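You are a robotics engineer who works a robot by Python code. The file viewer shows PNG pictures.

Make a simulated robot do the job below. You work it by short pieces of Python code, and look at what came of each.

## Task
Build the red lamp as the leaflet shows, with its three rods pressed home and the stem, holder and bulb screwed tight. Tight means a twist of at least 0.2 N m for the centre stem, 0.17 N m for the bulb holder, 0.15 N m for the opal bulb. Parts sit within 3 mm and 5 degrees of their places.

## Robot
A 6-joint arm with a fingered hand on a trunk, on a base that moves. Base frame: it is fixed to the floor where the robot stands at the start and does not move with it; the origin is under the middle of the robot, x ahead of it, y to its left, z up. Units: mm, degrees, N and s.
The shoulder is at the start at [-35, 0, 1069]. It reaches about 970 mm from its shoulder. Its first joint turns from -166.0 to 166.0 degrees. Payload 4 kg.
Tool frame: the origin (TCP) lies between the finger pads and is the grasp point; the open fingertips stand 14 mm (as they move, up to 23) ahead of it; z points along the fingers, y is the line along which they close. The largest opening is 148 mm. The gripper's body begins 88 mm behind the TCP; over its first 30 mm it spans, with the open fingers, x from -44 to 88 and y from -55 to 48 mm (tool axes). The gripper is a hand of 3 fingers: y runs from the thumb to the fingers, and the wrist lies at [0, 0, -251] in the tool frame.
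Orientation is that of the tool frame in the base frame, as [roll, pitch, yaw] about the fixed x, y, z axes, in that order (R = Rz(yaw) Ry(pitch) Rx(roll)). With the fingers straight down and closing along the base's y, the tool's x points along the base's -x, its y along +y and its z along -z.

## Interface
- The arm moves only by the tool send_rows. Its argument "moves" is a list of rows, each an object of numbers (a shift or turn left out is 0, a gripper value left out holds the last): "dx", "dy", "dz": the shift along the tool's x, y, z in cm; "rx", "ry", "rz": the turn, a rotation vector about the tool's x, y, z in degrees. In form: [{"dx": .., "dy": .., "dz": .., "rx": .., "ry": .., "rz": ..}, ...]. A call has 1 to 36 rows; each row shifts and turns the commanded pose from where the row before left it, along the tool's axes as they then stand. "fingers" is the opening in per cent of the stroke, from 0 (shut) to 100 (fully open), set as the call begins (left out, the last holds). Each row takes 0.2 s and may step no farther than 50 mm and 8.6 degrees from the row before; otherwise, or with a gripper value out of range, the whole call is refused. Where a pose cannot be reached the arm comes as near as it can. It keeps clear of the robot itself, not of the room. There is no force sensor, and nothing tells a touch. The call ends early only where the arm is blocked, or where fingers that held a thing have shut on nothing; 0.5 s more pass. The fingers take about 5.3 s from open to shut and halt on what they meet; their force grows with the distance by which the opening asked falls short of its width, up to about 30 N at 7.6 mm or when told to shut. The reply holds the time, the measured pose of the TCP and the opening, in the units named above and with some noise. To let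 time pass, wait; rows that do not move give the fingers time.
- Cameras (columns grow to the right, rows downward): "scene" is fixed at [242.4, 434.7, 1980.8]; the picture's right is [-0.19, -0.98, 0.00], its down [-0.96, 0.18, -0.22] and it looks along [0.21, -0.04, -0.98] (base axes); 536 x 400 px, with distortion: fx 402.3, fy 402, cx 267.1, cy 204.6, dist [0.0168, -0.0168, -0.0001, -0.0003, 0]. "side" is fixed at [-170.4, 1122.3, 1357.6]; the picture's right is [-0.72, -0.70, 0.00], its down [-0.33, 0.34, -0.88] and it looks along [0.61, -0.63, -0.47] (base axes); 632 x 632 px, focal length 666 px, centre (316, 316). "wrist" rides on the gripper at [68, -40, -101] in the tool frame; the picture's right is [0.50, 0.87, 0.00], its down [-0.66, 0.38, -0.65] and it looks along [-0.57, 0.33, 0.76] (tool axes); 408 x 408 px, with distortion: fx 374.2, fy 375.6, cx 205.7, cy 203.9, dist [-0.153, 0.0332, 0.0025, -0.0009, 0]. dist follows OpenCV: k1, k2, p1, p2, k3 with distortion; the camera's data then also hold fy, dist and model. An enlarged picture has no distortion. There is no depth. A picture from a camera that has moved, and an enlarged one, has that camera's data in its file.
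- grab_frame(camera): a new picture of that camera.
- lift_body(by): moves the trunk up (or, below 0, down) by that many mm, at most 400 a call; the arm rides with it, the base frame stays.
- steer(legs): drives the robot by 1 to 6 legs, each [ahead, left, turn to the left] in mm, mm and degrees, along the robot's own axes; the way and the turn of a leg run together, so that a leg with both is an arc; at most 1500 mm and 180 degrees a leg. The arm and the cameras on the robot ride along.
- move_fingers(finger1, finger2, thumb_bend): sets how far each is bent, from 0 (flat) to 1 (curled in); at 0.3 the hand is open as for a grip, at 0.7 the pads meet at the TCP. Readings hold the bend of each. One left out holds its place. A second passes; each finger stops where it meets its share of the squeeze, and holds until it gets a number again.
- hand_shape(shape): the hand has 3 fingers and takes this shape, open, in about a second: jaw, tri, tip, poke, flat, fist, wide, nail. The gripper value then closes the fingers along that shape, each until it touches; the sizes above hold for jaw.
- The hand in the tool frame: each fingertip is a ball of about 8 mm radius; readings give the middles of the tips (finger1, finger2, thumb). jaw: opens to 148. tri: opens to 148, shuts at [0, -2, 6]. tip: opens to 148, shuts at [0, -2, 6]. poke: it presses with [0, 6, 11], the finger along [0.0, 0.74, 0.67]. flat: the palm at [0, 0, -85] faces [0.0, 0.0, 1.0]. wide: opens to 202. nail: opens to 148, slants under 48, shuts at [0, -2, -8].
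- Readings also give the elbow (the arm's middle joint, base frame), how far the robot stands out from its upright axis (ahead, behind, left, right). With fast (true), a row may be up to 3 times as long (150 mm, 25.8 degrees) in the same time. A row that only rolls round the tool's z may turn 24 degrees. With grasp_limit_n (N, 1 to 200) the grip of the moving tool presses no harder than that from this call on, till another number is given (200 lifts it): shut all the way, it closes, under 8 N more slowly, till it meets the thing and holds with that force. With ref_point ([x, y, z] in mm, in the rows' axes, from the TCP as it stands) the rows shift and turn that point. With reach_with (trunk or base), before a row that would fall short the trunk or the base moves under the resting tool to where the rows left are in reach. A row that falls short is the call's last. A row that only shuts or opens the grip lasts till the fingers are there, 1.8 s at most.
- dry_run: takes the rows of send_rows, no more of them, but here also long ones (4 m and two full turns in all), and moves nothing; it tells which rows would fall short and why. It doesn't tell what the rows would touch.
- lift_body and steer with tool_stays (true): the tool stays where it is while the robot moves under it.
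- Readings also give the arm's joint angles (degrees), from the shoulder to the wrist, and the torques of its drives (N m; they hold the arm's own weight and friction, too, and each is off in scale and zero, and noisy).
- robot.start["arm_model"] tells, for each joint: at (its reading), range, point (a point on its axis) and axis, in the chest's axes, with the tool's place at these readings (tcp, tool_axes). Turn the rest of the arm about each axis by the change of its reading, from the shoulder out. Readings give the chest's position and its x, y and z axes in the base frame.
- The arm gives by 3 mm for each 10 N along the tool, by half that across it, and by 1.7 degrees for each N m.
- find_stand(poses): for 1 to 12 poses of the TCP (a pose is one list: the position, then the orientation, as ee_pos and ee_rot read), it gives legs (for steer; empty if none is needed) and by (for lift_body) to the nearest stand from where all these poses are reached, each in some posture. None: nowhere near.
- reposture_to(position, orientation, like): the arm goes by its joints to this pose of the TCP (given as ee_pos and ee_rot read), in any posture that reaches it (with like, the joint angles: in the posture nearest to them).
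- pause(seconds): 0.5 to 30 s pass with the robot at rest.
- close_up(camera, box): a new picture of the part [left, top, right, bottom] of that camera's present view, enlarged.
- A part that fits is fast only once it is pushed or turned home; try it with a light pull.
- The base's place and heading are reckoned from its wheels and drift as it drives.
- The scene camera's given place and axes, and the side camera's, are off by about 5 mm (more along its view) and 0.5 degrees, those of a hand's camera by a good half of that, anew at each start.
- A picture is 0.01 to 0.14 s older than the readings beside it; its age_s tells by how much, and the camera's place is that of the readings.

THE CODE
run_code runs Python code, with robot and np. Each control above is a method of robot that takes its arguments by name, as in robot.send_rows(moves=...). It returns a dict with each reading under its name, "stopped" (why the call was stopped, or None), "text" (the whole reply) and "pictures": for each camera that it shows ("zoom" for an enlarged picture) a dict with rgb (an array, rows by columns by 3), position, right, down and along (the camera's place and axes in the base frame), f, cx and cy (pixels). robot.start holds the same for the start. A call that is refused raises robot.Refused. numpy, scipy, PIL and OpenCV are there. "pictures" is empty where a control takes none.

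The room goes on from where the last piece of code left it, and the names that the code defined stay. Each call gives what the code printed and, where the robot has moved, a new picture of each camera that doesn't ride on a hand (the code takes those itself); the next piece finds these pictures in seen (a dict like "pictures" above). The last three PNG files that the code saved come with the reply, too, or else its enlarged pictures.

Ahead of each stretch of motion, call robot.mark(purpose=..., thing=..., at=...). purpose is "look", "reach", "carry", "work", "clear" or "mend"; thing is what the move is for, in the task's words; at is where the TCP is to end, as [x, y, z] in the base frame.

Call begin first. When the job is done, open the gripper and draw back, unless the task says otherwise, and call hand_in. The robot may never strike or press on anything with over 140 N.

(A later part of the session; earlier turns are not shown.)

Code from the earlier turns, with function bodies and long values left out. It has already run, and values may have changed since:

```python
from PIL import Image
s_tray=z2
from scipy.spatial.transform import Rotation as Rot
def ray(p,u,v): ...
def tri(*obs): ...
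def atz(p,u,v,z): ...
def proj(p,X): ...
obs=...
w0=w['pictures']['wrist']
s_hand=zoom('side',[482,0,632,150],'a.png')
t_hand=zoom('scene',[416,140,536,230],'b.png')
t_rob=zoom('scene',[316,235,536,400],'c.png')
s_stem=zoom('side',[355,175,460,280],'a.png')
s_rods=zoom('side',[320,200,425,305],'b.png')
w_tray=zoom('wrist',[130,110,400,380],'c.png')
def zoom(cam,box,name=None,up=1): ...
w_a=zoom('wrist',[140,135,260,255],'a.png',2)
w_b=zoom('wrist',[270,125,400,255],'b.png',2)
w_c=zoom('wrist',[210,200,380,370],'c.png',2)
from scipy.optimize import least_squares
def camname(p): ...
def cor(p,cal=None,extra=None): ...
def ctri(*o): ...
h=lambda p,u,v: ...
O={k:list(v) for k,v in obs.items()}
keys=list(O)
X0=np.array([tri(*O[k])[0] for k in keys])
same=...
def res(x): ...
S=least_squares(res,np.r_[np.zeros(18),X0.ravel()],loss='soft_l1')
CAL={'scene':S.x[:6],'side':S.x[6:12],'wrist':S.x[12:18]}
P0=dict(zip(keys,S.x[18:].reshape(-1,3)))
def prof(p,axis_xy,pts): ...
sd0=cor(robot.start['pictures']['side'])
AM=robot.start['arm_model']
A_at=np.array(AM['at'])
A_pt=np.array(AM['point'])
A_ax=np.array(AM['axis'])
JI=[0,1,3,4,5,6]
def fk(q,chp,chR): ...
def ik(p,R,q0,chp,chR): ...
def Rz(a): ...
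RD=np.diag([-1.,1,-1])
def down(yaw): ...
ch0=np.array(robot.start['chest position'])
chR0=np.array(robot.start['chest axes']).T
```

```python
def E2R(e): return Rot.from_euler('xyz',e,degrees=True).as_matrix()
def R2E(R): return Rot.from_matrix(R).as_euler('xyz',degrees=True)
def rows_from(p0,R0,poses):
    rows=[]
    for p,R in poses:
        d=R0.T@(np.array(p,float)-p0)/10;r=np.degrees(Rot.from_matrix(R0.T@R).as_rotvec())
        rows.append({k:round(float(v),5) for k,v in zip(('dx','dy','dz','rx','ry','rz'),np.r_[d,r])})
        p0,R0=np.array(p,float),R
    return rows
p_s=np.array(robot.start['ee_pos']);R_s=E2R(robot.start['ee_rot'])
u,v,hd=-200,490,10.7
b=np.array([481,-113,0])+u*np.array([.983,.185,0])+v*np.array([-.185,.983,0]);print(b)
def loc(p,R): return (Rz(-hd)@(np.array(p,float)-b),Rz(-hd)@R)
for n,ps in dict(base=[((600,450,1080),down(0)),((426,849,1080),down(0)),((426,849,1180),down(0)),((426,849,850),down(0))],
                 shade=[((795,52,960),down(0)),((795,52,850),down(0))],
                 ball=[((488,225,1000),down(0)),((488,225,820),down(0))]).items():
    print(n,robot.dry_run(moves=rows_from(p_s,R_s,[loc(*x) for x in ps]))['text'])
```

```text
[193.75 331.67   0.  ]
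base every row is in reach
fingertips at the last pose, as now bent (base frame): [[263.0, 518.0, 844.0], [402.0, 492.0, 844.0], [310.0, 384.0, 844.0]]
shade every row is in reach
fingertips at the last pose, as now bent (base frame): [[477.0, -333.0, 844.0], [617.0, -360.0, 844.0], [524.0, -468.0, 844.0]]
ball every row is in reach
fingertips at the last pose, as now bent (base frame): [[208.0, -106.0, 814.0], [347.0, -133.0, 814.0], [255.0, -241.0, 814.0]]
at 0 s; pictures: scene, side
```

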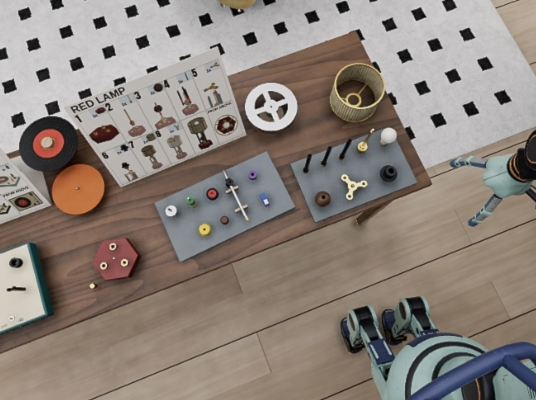

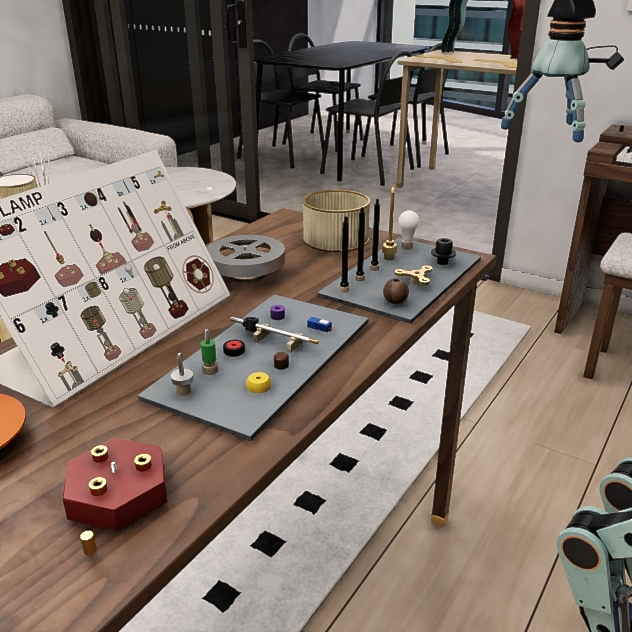

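```python
FULL={'scene':robot.start['pictures']['scene'],'side':robot.start['pictures']['side']}
def zat(cam,X,k=6,name=None,up=1):
    base=FULL[cam] if cam!='wrist' else robot.grab_frame(camera='wrist')['pictures']['wrist']
    H,W=base['rgb'].shape[:2]
    u,v=proj(cor(base),np.array(X,float))[0];w,hh=W/k/2,H/k/2
    u=np.clip(u,w,W-w);v=np.clip(v,hh,H-hh)
    return zoom(cam,[u-w,v-hh,u+w,v+hh],name,up)
Z0={}
for n,X in dict(base=(426,849,820),stem=(623,73,870),rod1=(589,254,870),rod2=(600,196,870),rod3=(611,137,870),ball=(488,225,815),spider=(511,128,813),holder=(527,15,820),bulb=(631,-1,840),shade=(795,52,830)).items():
    for c in ('scene','side'): Z0[n,c]=zat(c,X,6 if (n,c)!=('base','side') else 5)
for n,X in dict(ball=(488,225,815),spider=(511,128,813),holder=(527,15,820),bulb=(631,-1,840),stem=(623,73,830)).items(): Z0[n,'wrist']=zat('wrist',X,5)
robot.mark(purpose='reach',thing='centre stem',at=[591,318,1080])
r=robot.steer(legs=[[224,312,10.7]]);print(r['text'])
```

```text
time: 3.5
ee_pos: [587.0, 323.1, 1080.1]
ee_rot: [179.9, -0.1, -169.3]
opening: 148.2
shape: jaw
bend: [0.3, 0.3, 0.3]
fingertips: [[71.5, 40.3, 6.1], [-71.4, 40.9, 6.4], [0.2, -81.9, 5.6]]
joint angles: [13.4, 0.0, 0.0, 103.4, 2.5, 67.1, -104.2]
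joint torques: [0.46, -12.63, 0.05, -6.13, -0.01, 0.14, -0.11]
elbow: [255.0, 340.1, 1430.5]
trunk travel left (down, up): [-221.0, 96.0]
robot x, y, heading: [189.4, 335.8, 10.9]
stands out: [471.0, 304.0, 350.0, 260.0]
chest position: [125.8, 326.4, 1073.8]
chest axes: [[0.9681, 0.1842, -0.1701], [-0.1868, 0.9824, 0.0004], [0.1671, 0.0314, 0.9854]]
at 3 s; pictures: scene, side, 055_zoom.png, 057_zoom.png, 059_zoom.png
```

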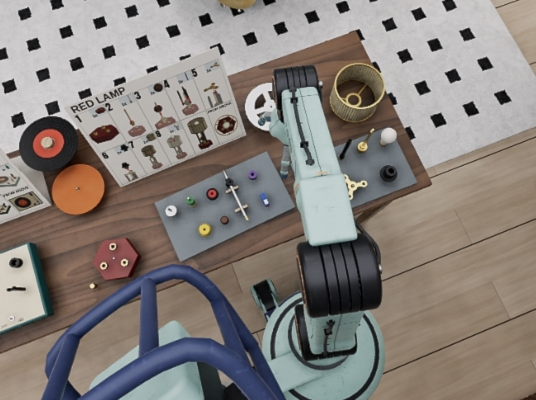

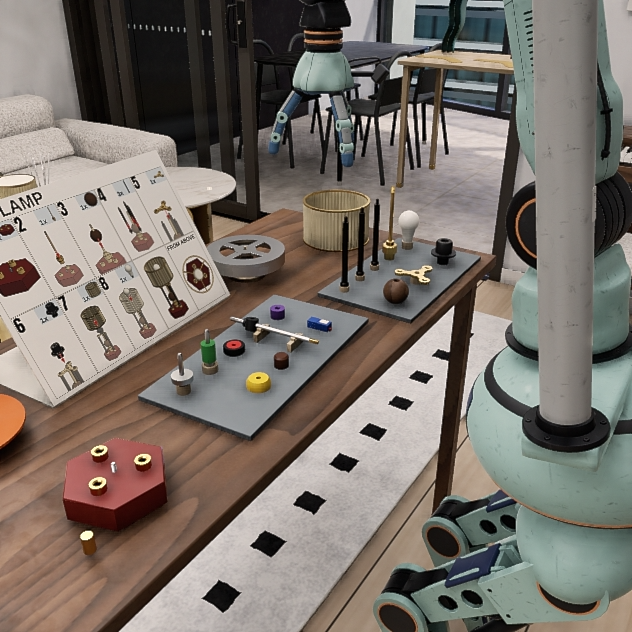

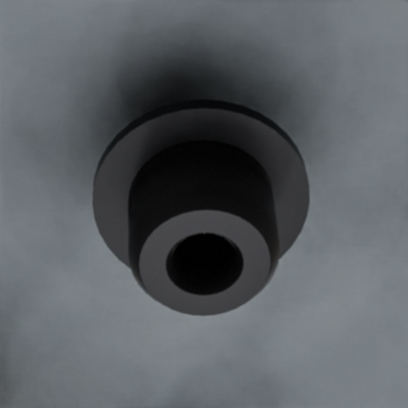

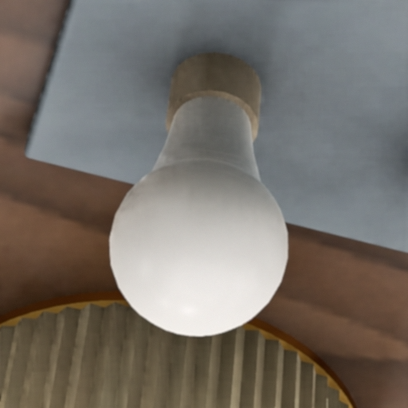

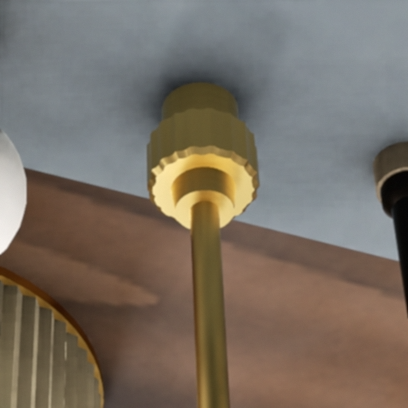

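```python
last=r
w1=robot.grab_frame(camera='wrist')['pictures']['wrist'];Image.fromarray(w1['rgb']).resize((816,816),Image.BICUBIC).save('a.png')
h1=zat('side',(587,323,1120),5,'b.png')
w1z=zoom('wrist',[0,100,200,300],'c.png',2)
for i in range(4):
    q=robot.grab_frame(camera='wrist');print(q.keys(),q['pictures']['wrist']['position'],q['pictures']['wrist']['along']*100)
```

```text
dict_keys(['stopped', 'text', 'taken', 'pictures']) [ 526.8  272.2 1183. ] [ 49.43  42.77 -75.68]
dict_keys(['stopped', 'text', 'taken', 'pictures']) [ 526.8  272.2 1183. ] [ 49.43  42.77 -75.68]
dict_keys(['stopped', 'text', 'taken', 'pictures']) [ 526.8  272.2 1183. ] [ 49.43  42.77 -75.68]
dict_keys(['stopped', 'text', 'taken', 'pictures']) [ 526.8  272.2 1183. ] [ 49.43  42.77 -75.68]
at 3 s; pictures: a.png, b.png, c.png
```

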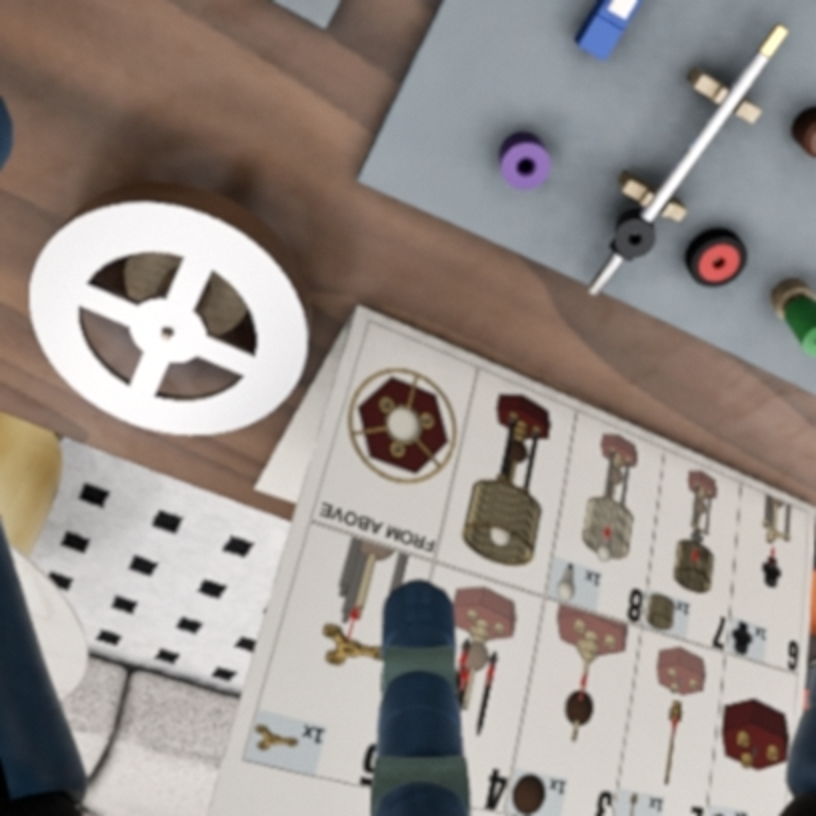

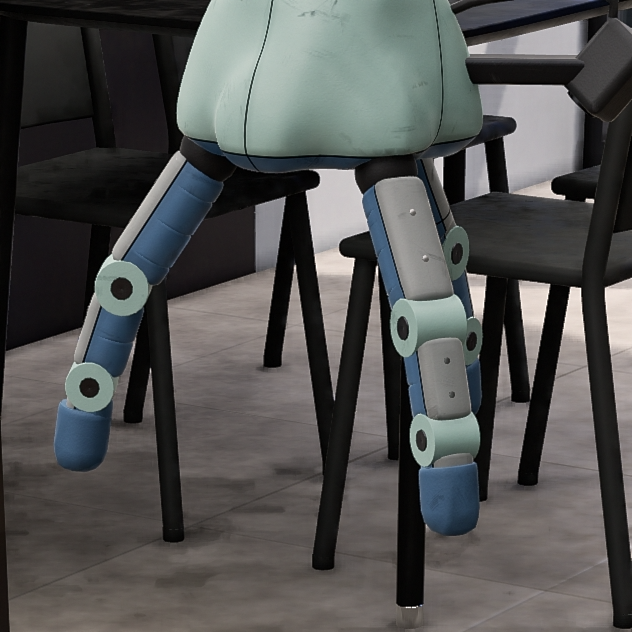

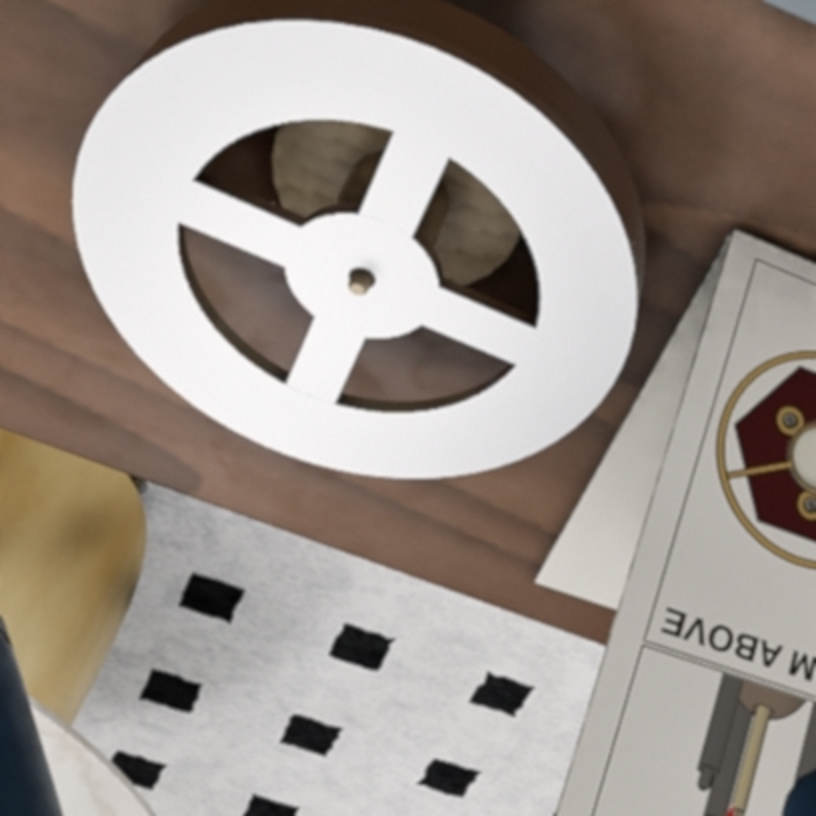

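```python
w1b=zoom('wrist',[170,0,390,170],'a.png',2)
t_mid=zat('scene',(570,440,800),5,'b.png',2)
s_mid=zat('side',(570,440,800),5,'c.png')
```

```text
at 3 s; pictures: a.png, b.png, c.png
```

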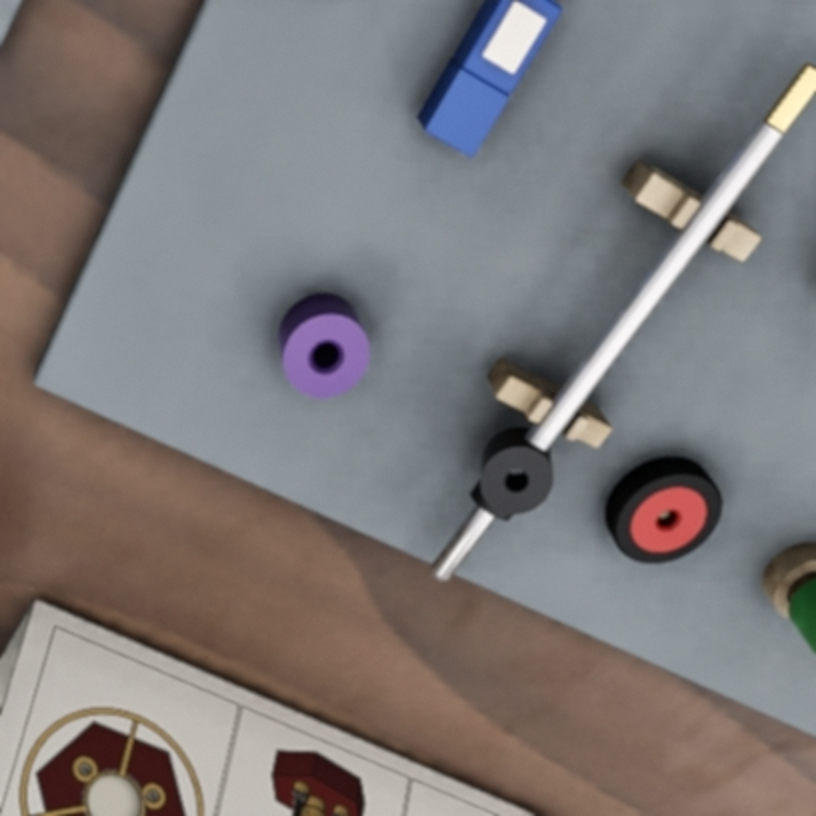

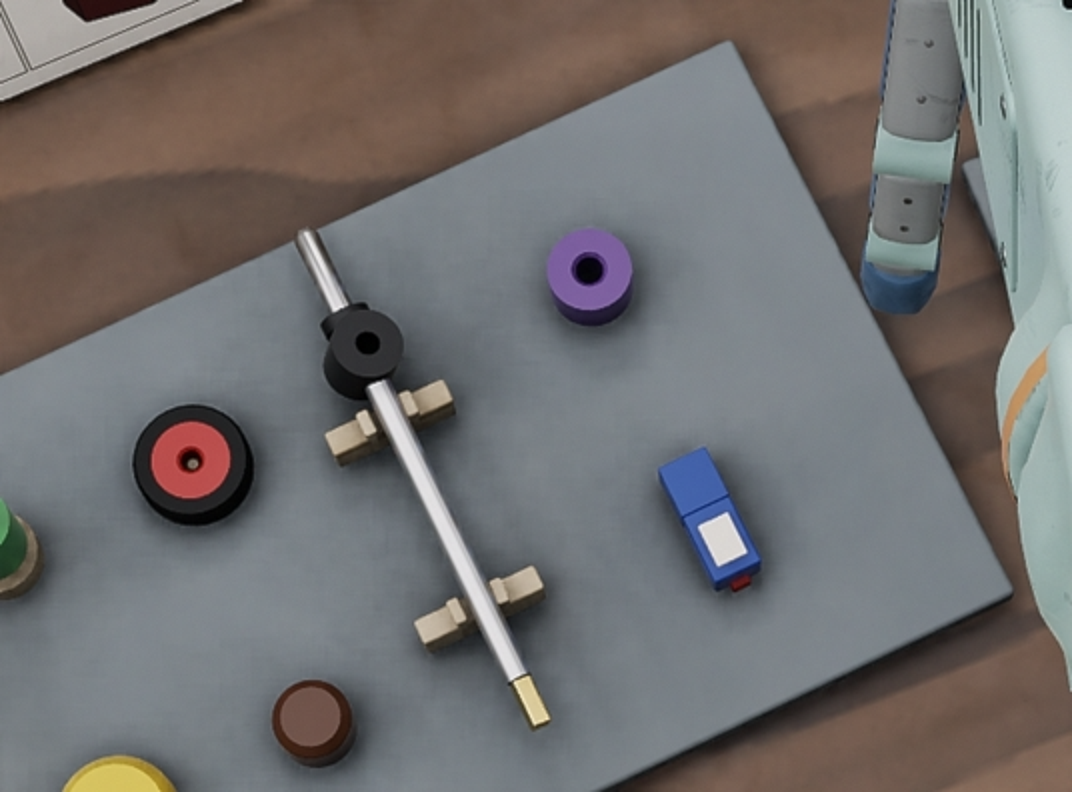

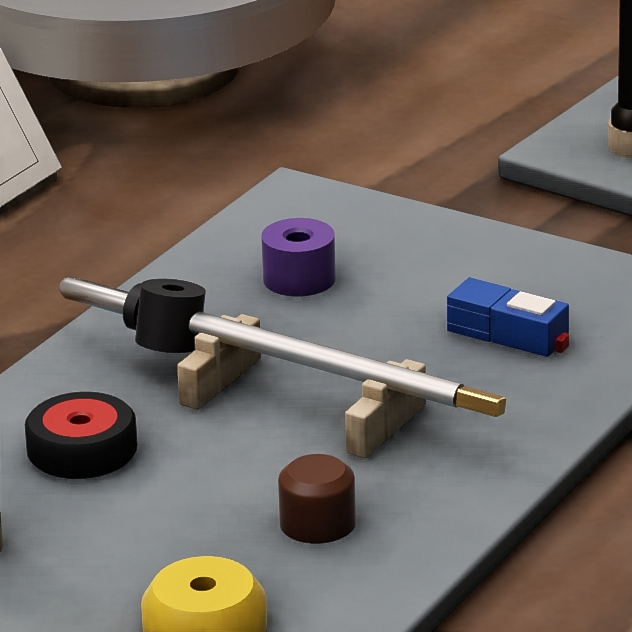

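```python
l1=zoom('wrist',[160,175,280,295],'a.png',2)
l2=zoom('wrist',[280,205,408,333],'b.png',2)
l3=zoom('wrist',[220,280,348,408],'c.png',2)
```

```text
at 3 s; pictures: a.png, b.png, c.png
```

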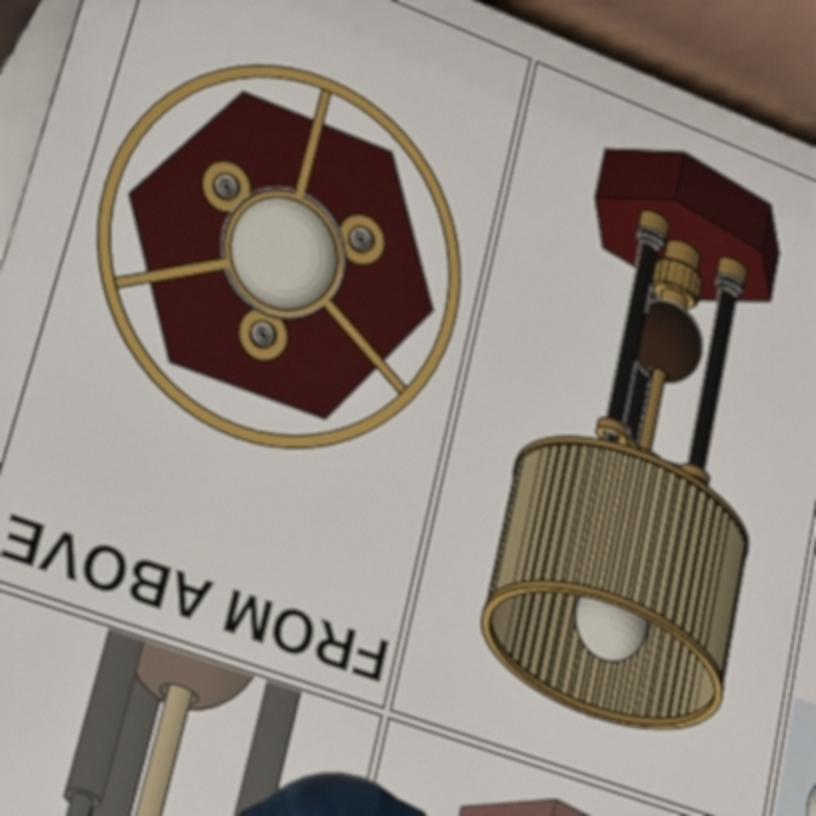

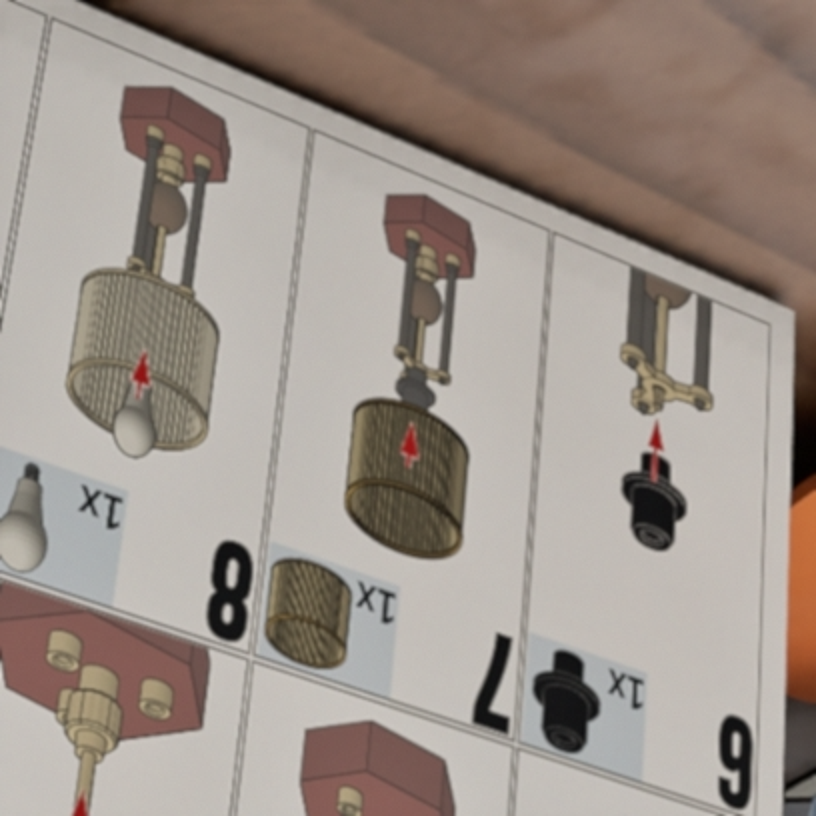

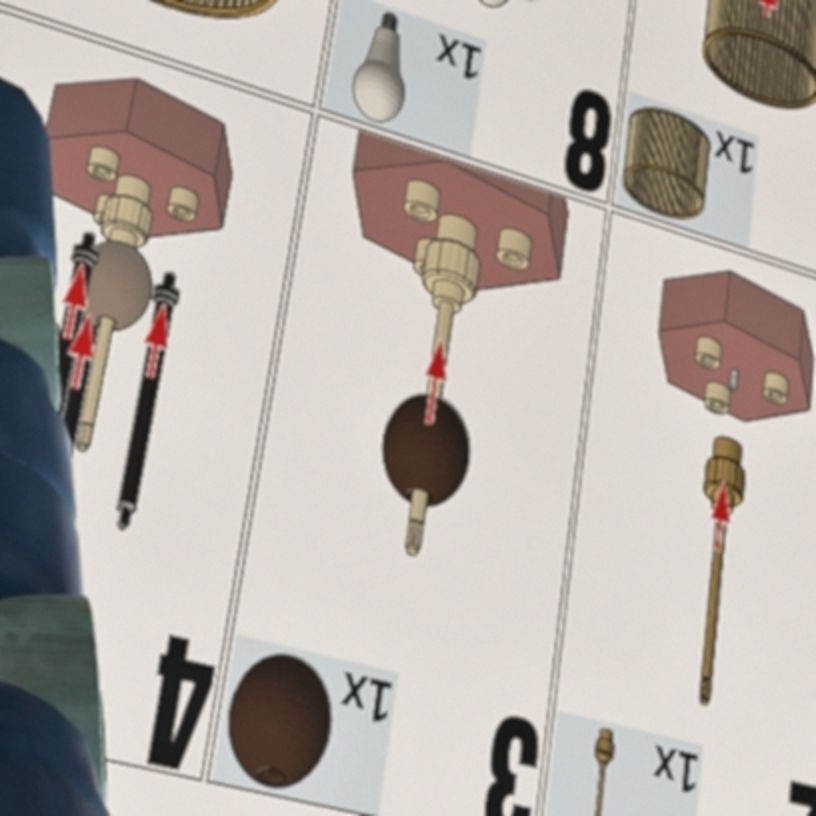

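```python
for p in [w0,w_a,w_b,w_c,w_tray]+[v for k,v in Z0.items() if k[1]=='wrist']: p['old']=True
DC=np.array([190,336,0.])
CAL['drift']=np.zeros(4)
def drift(d): 
    Rr=Rz(d[3]);return Rr,DC-Rr@DC+d[:3]
def cor(p,cal=None,extra=None):
    cal=cal or CAL;n=camname(p);c=cal[n]
    if '_R' not in p:
        U,_,Vt=np.linalg.svd(np.stack([p['right'],p['down'],p['along']],1));p['_R']=U@Vt
    Rm=p['_R']
    pos=np.array(p['position'])+Rm@c[:3]
    R2=Rm@Rot.from_rotvec(np.radians(c[3:])).as_matrix()
    if extra is not None:
        pos=pos+extra[:3];R2=Rot.from_rotvec(np.radians(extra[3:])).as_matrix()@R2
    if n!='wrist' or p.get('old'):
        Rr,t=drift(cal['drift']);pos=Rr@pos+t;R2=Rr@R2
    q=dict(p);q.update(position=pos,right=R2[:,0],down=R2[:,1],along=R2[:,2]);return q
O['purple']=[h(w1b,326,355),h(t_mid,589.5,269),(s_mid,298,235)]
O['red']=[h(w1b,668,519),h(t_mid,190.5,460),(s_mid,80,417.5)]
O['blk']=[h(w1b,517,480),h(t_mid,367.5,343),(s_mid,173,287.5)]
O['label']=[h(w1b,515,37),h(t_mid,722,539.5),(s_mid,531.5,301.5)]
O['tcorner']=[h(w1b,36,385),h(t_mid,730,41),(s_mid,281,167.5)]
keys=list(O);X0=np.array([ctri(*O[k])[0] for k in keys])
same[-1]=['tray1','tray2','tcorner']
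def pose(r): return np.array(r['ee_pos'],float),E2R(r['ee_rot'])
KN=[(s_hand,robot.start,True,150,-1,0,152.5,410),(s_hand,robot.start,True,150,-1,1,115.5,484),(s_hand,robot.start,True,30,1,0,385,443),(s_hand,robot.start,True,30,1,1,389,528),
    (t_hand,robot.start,True,150,-1,0,230,103),(t_hand,robot.start,True,150,-1,1,186,105),(t_hand,robot.start,True,30,1,0,294,306),(t_hand,robot.start,True,30,1,1,259,349),
    (h1,last,False,150,-1,0,121,287),(h1,last,False,150,-1,1,89,387),(h1,last,False,30,1,0,403,329),(h1,last,False,30,1,1,421,440)]
def unpack(x): return {'scene':x[:6],'side':x[6:12],'wrist':x[12:18],'drift':x[18:22]},x[22:27],dict(zip(keys,x[27:].reshape(-1,3)))
def res(x,show=False):
    cal,kn,X=unpack(x)
    r=[x[:6]/[3,3,5,.3,.3,.3],x[6:12]/[3,3,5,.3,.3,.3],x[12:18]/[2,2,3,.2,.2,.2],x[18:22]/[10,10,.5,1]]
    for k in keys:
        for p,u,v in O[k]:
            r.append((proj(cor(p,cal),X[k])[0]-[u,v])/1.0)
    for s in same:
        z=np.array([X[k][2] for k in s]);r.append((z-z.mean())/.2)
    for p,rd,old,ph,sg,j,u,v in KN:
        l=Rz(ph)@np.array([kn[2*j],sg*kn[4],kn[2*j+1]]);pp,RR=pose(rd);Xw=pp+RR@l
        if old: Rr,t=drift(cal['drift']);Xw=Rr@Xw+t
        e=proj(cor(p,cal),Xw)[0]-[u,v];r.append(e/1.5)
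        if show: print(e,end=' ')
    return np.concatenate(r)
S=least_squares(res,np.r_[np.zeros(22),65,-45,80,-15,10,X0.ravel()],loss='soft_l1')
CAL,kn,P0=unpack(S.x);print(CAL,kn,S.cost);res(S.x,True);print()
for k in keys: print(k,P0[k],ctri(*O[k])[1])
```

```text
{'scene': array([ 0.03, -0.17,  2.84,  0.1 , -0.3 , -0.  ]), 'side': array([-0.29,  0.32, -1.5 , -0.24,  0.09,  0.14]), 'wrist': array([-0.5 ,  0.56, -0.1 ,  0.04,  0.04, -0.06]), 'drift': array([1.59, 0.87, 0.03, 0.19])} [ 66.26 -48.6   78.05 -16.81   8.06] 16.26881395183113
[-0.36  0.38] [-1.21 -0.35] [1.13 0.52] [ 0.34 -0.15] [ 1.   -0.34] [-1.02  0.86] [1.19 1.06] [-1.4  -7.29] [1.04 1.1 ] [-0.29 -0.11] [ 0.29 -1.17] [-1.05 -0.1 ] 
stud [426.44 851.3  829.9 ] [0.07, 0.07]
sockA [460.73 850.26 828.55] [0.02, 0.02]
sockB [409.07 822.46 828.56] [0.03, 0.03]
sockC [410.97 881.12 828.58] [0.04, 0.04]
pin [362.61 924.15 813.92] [0.11, 0.11]
hex1 [482.06 816.94 816.58] [0.0, 0.0]
hex3 [369.54 820.28 816.63] [0.08, 0.08]
hex4 [371.51 884.97 816.66] [0.02, 0.02]
hex5 [428.72 916.23 816.62] [0.29, 0.29]
hex6 [484.43 881.59 816.64] [0.1, 0.1]
hex3b [368.64 820.75 785.33] [0.3, 0.3]
rod1 [592.12 257.25 940.51] [0.06, 0.05, 0.07]
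rod2 [603.23 198.46 940.53] [0.1, 0.07, 0.07]
rod3 [614.75 139.63 940.59] [0.25, 0.37, 0.18]
stem [626.66  76.07 949.06] [0.18, 0.18]
ball [490.74 227.81 835.98] [0.27, 0.25, 0.13]
holder [531.07  17.11 841.33] [0.29, 0.25, 0.48]
sp_c [514.27 130.79 814.13] [0.29, 0.21, 0.48]
sp_1 [543.39 148.19 811.5 ] [0.53, 0.19, 0.4]
sp_2 [514.5   96.51 811.55] [0.39, 0.39, 0.09]
sp_3 [484.61 147.51 811.46] [0.22, 0.2, 0.04]
bulb [635.5    1.33 854.12] [0.19, 0.11, 0.13]
tray1 [623.13 298.49 790.32] [0.06, 0.06]
tray2 [428.52 261.48 790.38] [0.47, 0.47]
purple [605.46 419.56 809.09] [0.26, 0.14, 0.13]
red [569.85 549.55 804.37] [0.22, 0.25, 0.1]
blk [591.39 489.81 820.76] [0.1, 0.07, 0.08]
label [514.68 395.05 807.17] [0.04, 0.05, 0.01]
tcorner [677.06 362.65 790.43] [0.27, 0.18, 0.18]
at 3 s; pictures: none, as the robot has not moved
```

```python
from scipy.spatial.transform import Slerp
CMD=[*pose(last)];YAW=10.7;LOG=[]
def show(r):
    p,R=pose(r)
    print('t',r['time'],'pos',p,'err',p-CMD[0],'rot err',np.degrees(Rot.from_matrix(R@CMD[1].T).as_rotvec()),'open',r['opening'],'stopped',r['stopped'])
    print('   q',r['joint angles'],'tau',r['joint torques'],'tips',r['fingertips'])
def send(poses,quiet=False,**kw):
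    global last
    for i in range(0,len(poses),36):
        ch=poses[i:i+36]
        r=robot.send_rows(moves=rows_from(CMD[0],CMD[1],ch),**kw);kw.pop('fingers',None)
        CMD[0],CMD[1]=np.array(ch[-1][0],float),ch[-1][1];last=r;LOG.append((CMD[0].copy(),CMD[1].copy(),{k:v for k,v in r.items() if k!='pictures'}))
        if r['stopped']: print(r['text']);raise RuntimeError(r['stopped'])
    if not quiet: show(r)
    return r
def path(pts,yaw=None,v=45,acc=12,rad=40,w=8.0,yawspan=(0,1),vend=None):
    """rounded polyline from the commanded pose, tool down; returns poses and the final yaw"""
    P=[CMD[0]]+[np.array(p,float) for p in pts];y0=YAW;y1=YAW if yaw is None else yaw
    D=[P[0]]
    for i in range(1,len(P)-1):
        a,b,c=P[i-1],P[i],P[i+1];la,lc=np.linalg.norm(b-a),np.linalg.norm(c-b)
        rr=rad[i-1] if isinstance(rad,(list,tuple)) else rad
        ra,rc=rr if isinstance(rr,(list,tuple)) else (rr,rr)
        s=b+(a-b)/la*min(ra,la*(1 if i==1 else .5));e=b+(c-b)/lc*min(rc,lc*(1 if i==len(P)-2 else .5))
        D+=list(np.linspace(D[-1],s,60)[1:])
        D+=[(1-t)**2*s+2*t*(1-t)*b+t*t*e for t in np.linspace(0,1,40)[1:]]
    D+=list(np.linspace(D[-1],P[-1],60)[1:]);D=np.array(D)
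    s=np.r_[0,np.cumsum(np.linalg.norm(np.diff(D,axis=0),axis=1))]
    f=s/s[-1] if s[-1]>1e-6 else np.linspace(0,1,len(s))
    Y=y0+(y1-y0)*np.clip((f-yawspan[0])/(yawspan[1]-yawspan[0]),0,1)
    m=np.r_[0,np.cumsum(np.maximum(np.diff(s),np.abs(np.diff(Y))*v/w)+1e-9)];L=m[-1]
    n=1
    while True:
        st=np.minimum(v,acc*np.minimum(np.arange(1,n+1),np.arange(n,0,-1))-acc*.4)
        if st.sum()>=L: break
        n+=1
    c=np.cumsum(st)*L/st.sum()
    return [(np.array([np.interp(x,m,D[:,k]) for k in range(3)]),down(np.interp(x,m,Y))) for x in c],y1
def go(pts,yaw=None,fingers=None,limit=None,quiet=False,**kw):
    global YAW
    ps,y=path(pts,yaw,**kw);k={}
    if fingers is not None:k['fingers']=fingers
    if limit is not None:k['grasp_limit_n']=limit
    YAW=y;return send(ps,quiet,**k)
def wrist(name=None):
    p=robot.grab_frame(camera='wrist')['pictures']['wrist']
    if name: Image.fromarray(p['rgb']).resize((816,816),Image.BICUBIC).save(name)
    return p
robot.mark(purpose='reach',thing='centre stem',at=[626.7,76.1,885])
go([(626.7,76.1,1060),(626.7,76.1,985)],yaw=10.7,fingers=28,rad=[(150,60)])
print(last['pictures'].keys(),last['chest position'])
w2=wrist('a.png');s2=zat('side',(626.7,76.1,1000),5,'b.png')
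```

```text
t 6.0 pos [626.8  77.  985.5] err [0.1 0.9 0.5] rot err [ 0.08  0.12 -0.  ] open 40.9 stopped None
   q [41.7, 22.1, 0.0, 90.2, 7.5, 60.5, -135.0] tau [2.0, -18.61, -0.34, -5.46, -0.08, 0.07, -0.14] tips [[23.3, 13.0, 5.6], [-23.0, 12.6, 4.5], [0.2, -28.7, 5.2]]
dict_keys([]) [125.9, 327.5, 1074.0]
at 6 s; pictures: scene, side, a.png, b.png
```

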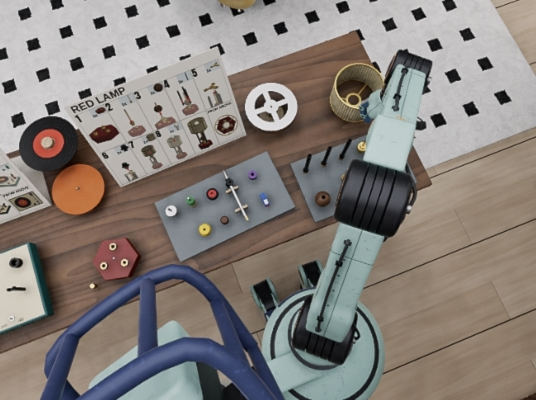

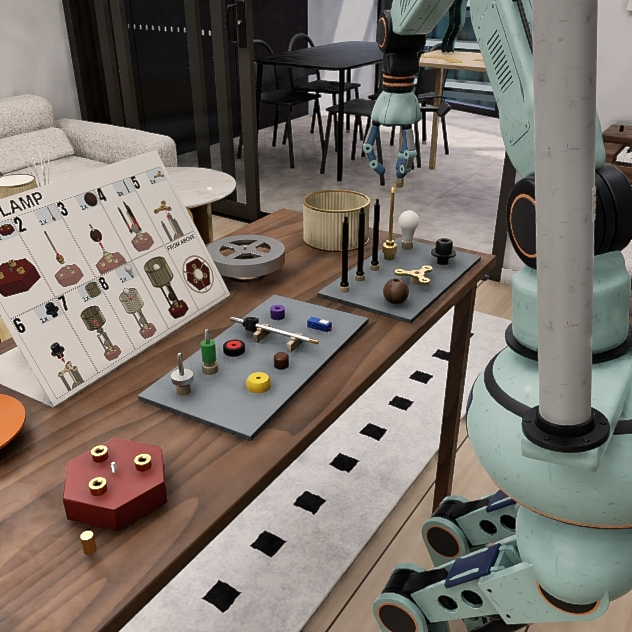

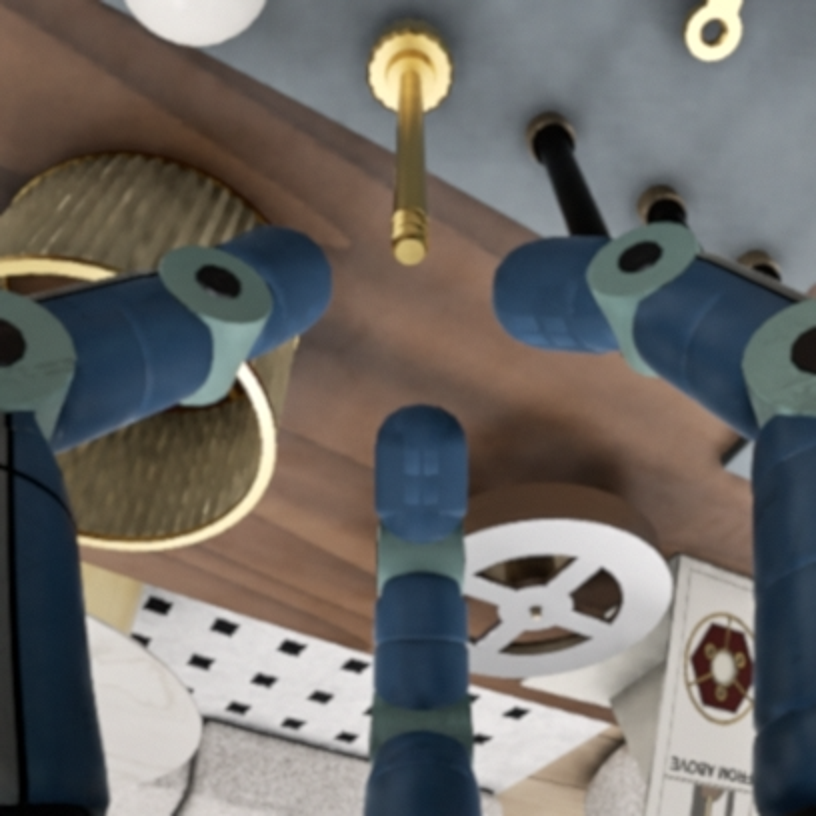

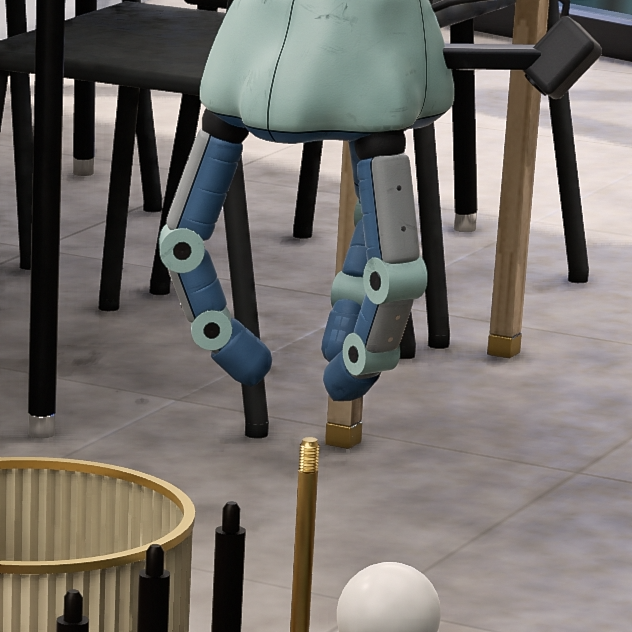

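```python
print(proj(cor(w2),P0['stem'])*2, proj(cor(w2),[626.4,75.9,822.5])*2, proj(cor(w2),P0['sp_1'])*2)
pp,RR=pose(last)
print(proj(cor(w2),pp+np.array(last['fingertips'])@RR.T)*2, proj(cor(s2),pp+np.array(last['fingertips'])@RR.T))
print(ctri(h(w2,409,250),(s2,309.5,440)))
w2z=zoom('wrist',[140,0,280,140],'a.png',2)
print(RR.T@(w2['position']-pp))
```

```text
[[411.9  257.37]] [[410.94  77.46]] [[715.07  34.68]]
[[553.31 281.83]
 [412.16 457.49]
 [267.2  278.03]] [[348.91 383.19]
 [245.6  362.16]
 [344.85 348.64]]
(array([626.51,  74.96, 948.84]), [0.71, 0.71])
[  68.2   -39.89 -101.35]
at 6 s; pictures: a.png
```

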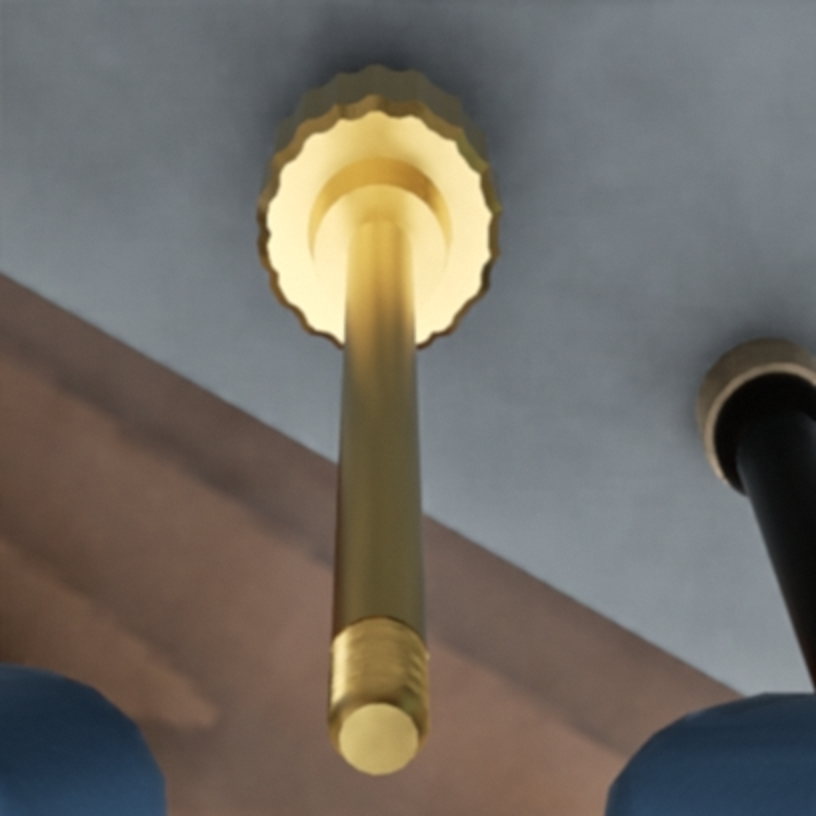

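```python
go([(627,74.4,884)],fingers=16,v=35)
w3=wrist('a.png');w3z=zoom('wrist',[135,20,275,160]);r3=last
def hold(n=1): return [(CMD[0].copy(),CMD[1].copy())]*n
def grip(f,limit=None,n=1,quiet=False):
    k={'fingers':f}
    if limit is not None:k['grasp_limit_n']=limit
    return send(hold(n),quiet,**k)
grip(0)
w4=wrist('b.png');s4=zat('side',(626.7,76.1,880),5,'c.png');r4=last
```

```text
t 7.5 pos [627.3  76.6 885.6] err [0.3 2.2 1.6] rot err [ 0.16  0.23 -0.  ] open 23.0 stopped None
   q [40.4, 30.0, 0.0, 95.1, 8.6, 47.7, -135.8] tau [2.28, -20.33, -0.08, -5.02, -0.03, 0.05, -0.07] tips [[16.3, 8.7, 6.1], [-16.1, 9.2, 5.7], [0.4, -19.1, 6.0]]
t 9.2 pos [627.2  76.6 885.6] err [0.2 2.2 1.6] rot err [ 0.08  0.12 -0.  ] open 3.4 stopped None
   q [40.4, 30.0, 0.0, 95.2, 8.6, 47.7, -135.8] tau [2.04, -20.74, 0.09, -5.74, 0.01, 0.12, -0.08] tips [[7.9, 5.1, 6.1], [-7.2, 3.6, 5.2], [-0.3, -8.7, 4.7]]
at 9 s; pictures: scene, side, a.png, b.png, c.png
```

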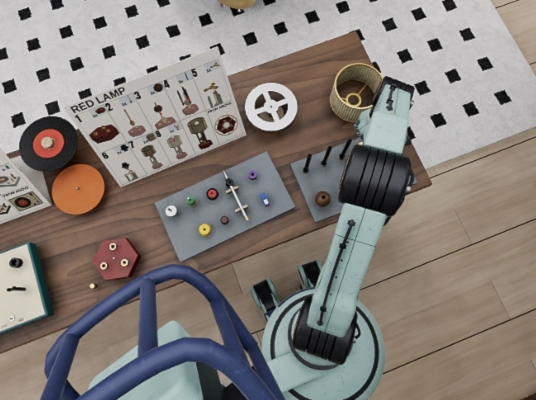

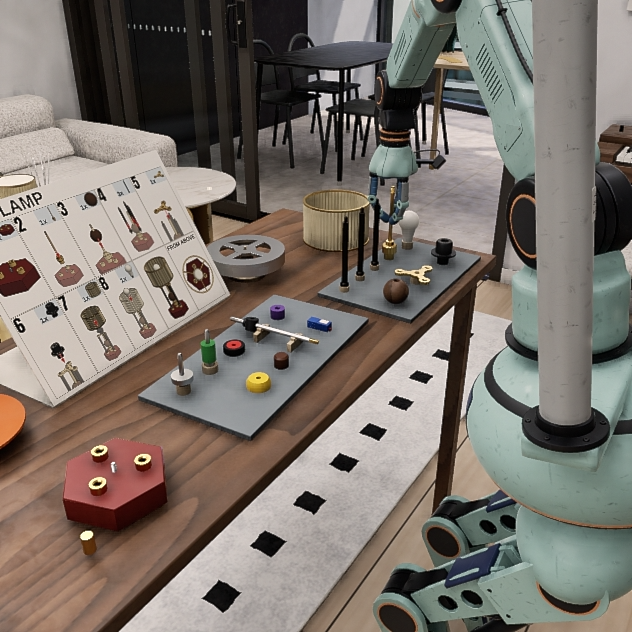

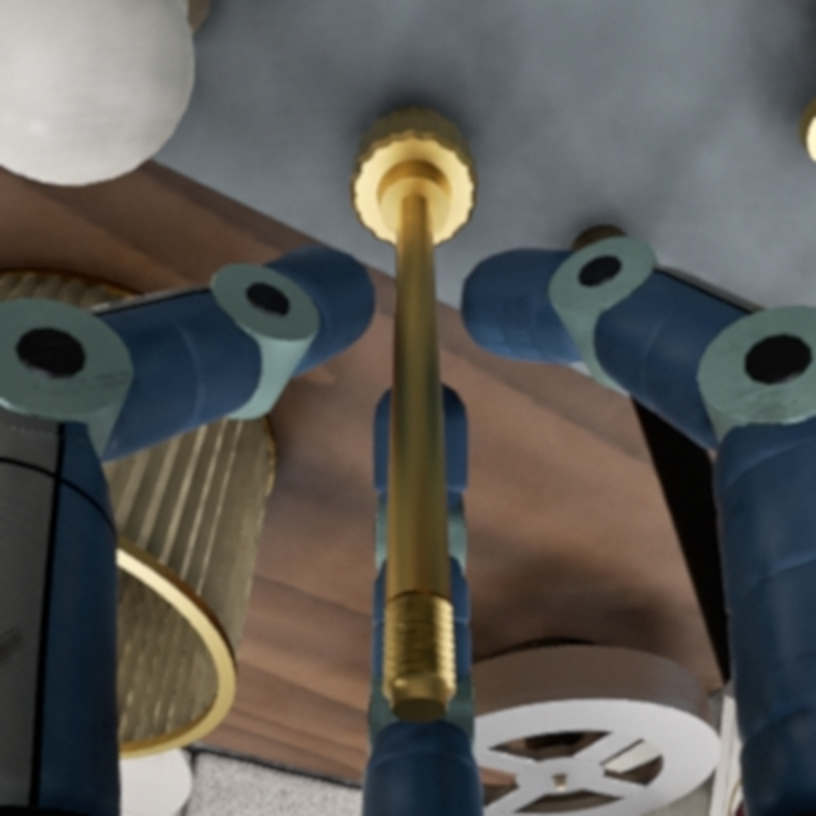

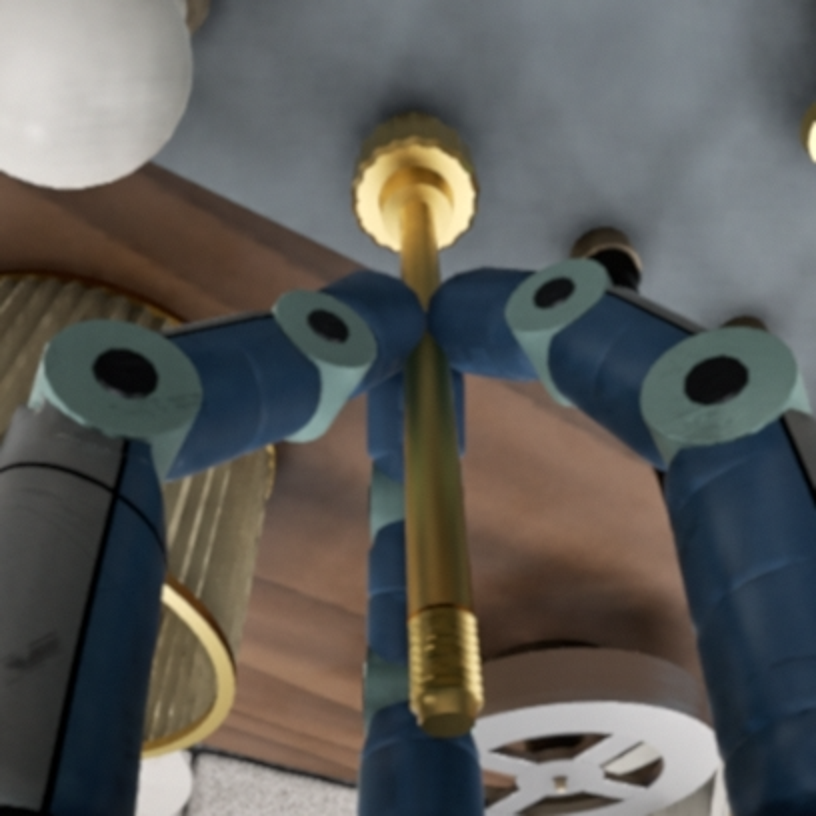

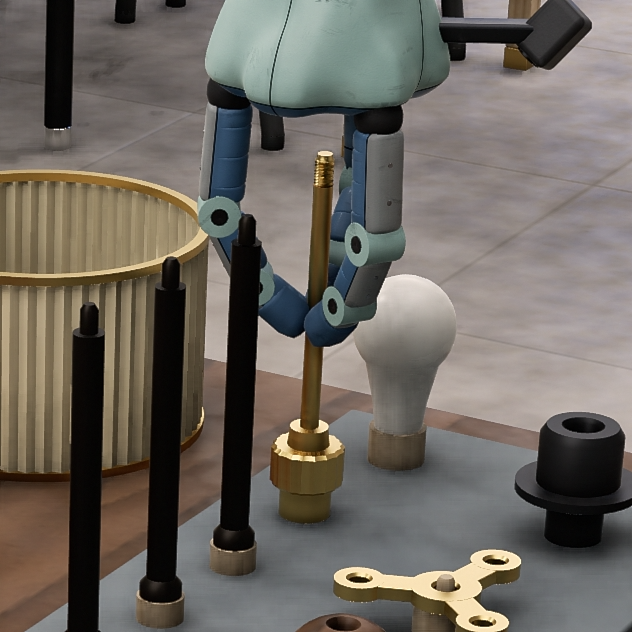

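```python
robot.mark(purpose='carry',thing='centre stem',at=[426.6,851.3,940])
x,y=CMD[0][:2]
go([(x,y,1085),(426.6,850.3,1030),(426.6,850.3,942)],yaw=143,rad=[(70,70),(160,60)],yawspan=(0.1,0.95))
print(last['chest position'])
w5=wrist('a.png');s5=zat('side',(426.6,851,860),4,'b.png');t5=zat('scene',(426.6,851,840),6,'c.png',2);r5=last
```

```text
t 15.1 pos [425.2 852.6 942.2] err [-1.4  2.3  0.2] rot err [-0.1 -0.3 -0.1] open 4.1 stopped None
   q [-54.0, 33.6, 0.0, 80.6, -9.5, 60.4, -163.8] tau [-3.08, -22.18, -0.18, -6.24, -0.1, 0.02, -0.06] tips [[7.9, 5.1, 6.1], [-7.2, 3.6, 5.2], [-0.4, -7.6, 5.4]]
[126.0, 327.5, 1074.0]
at 15 s; pictures: scene, side, a.png, b.png, c.png
```

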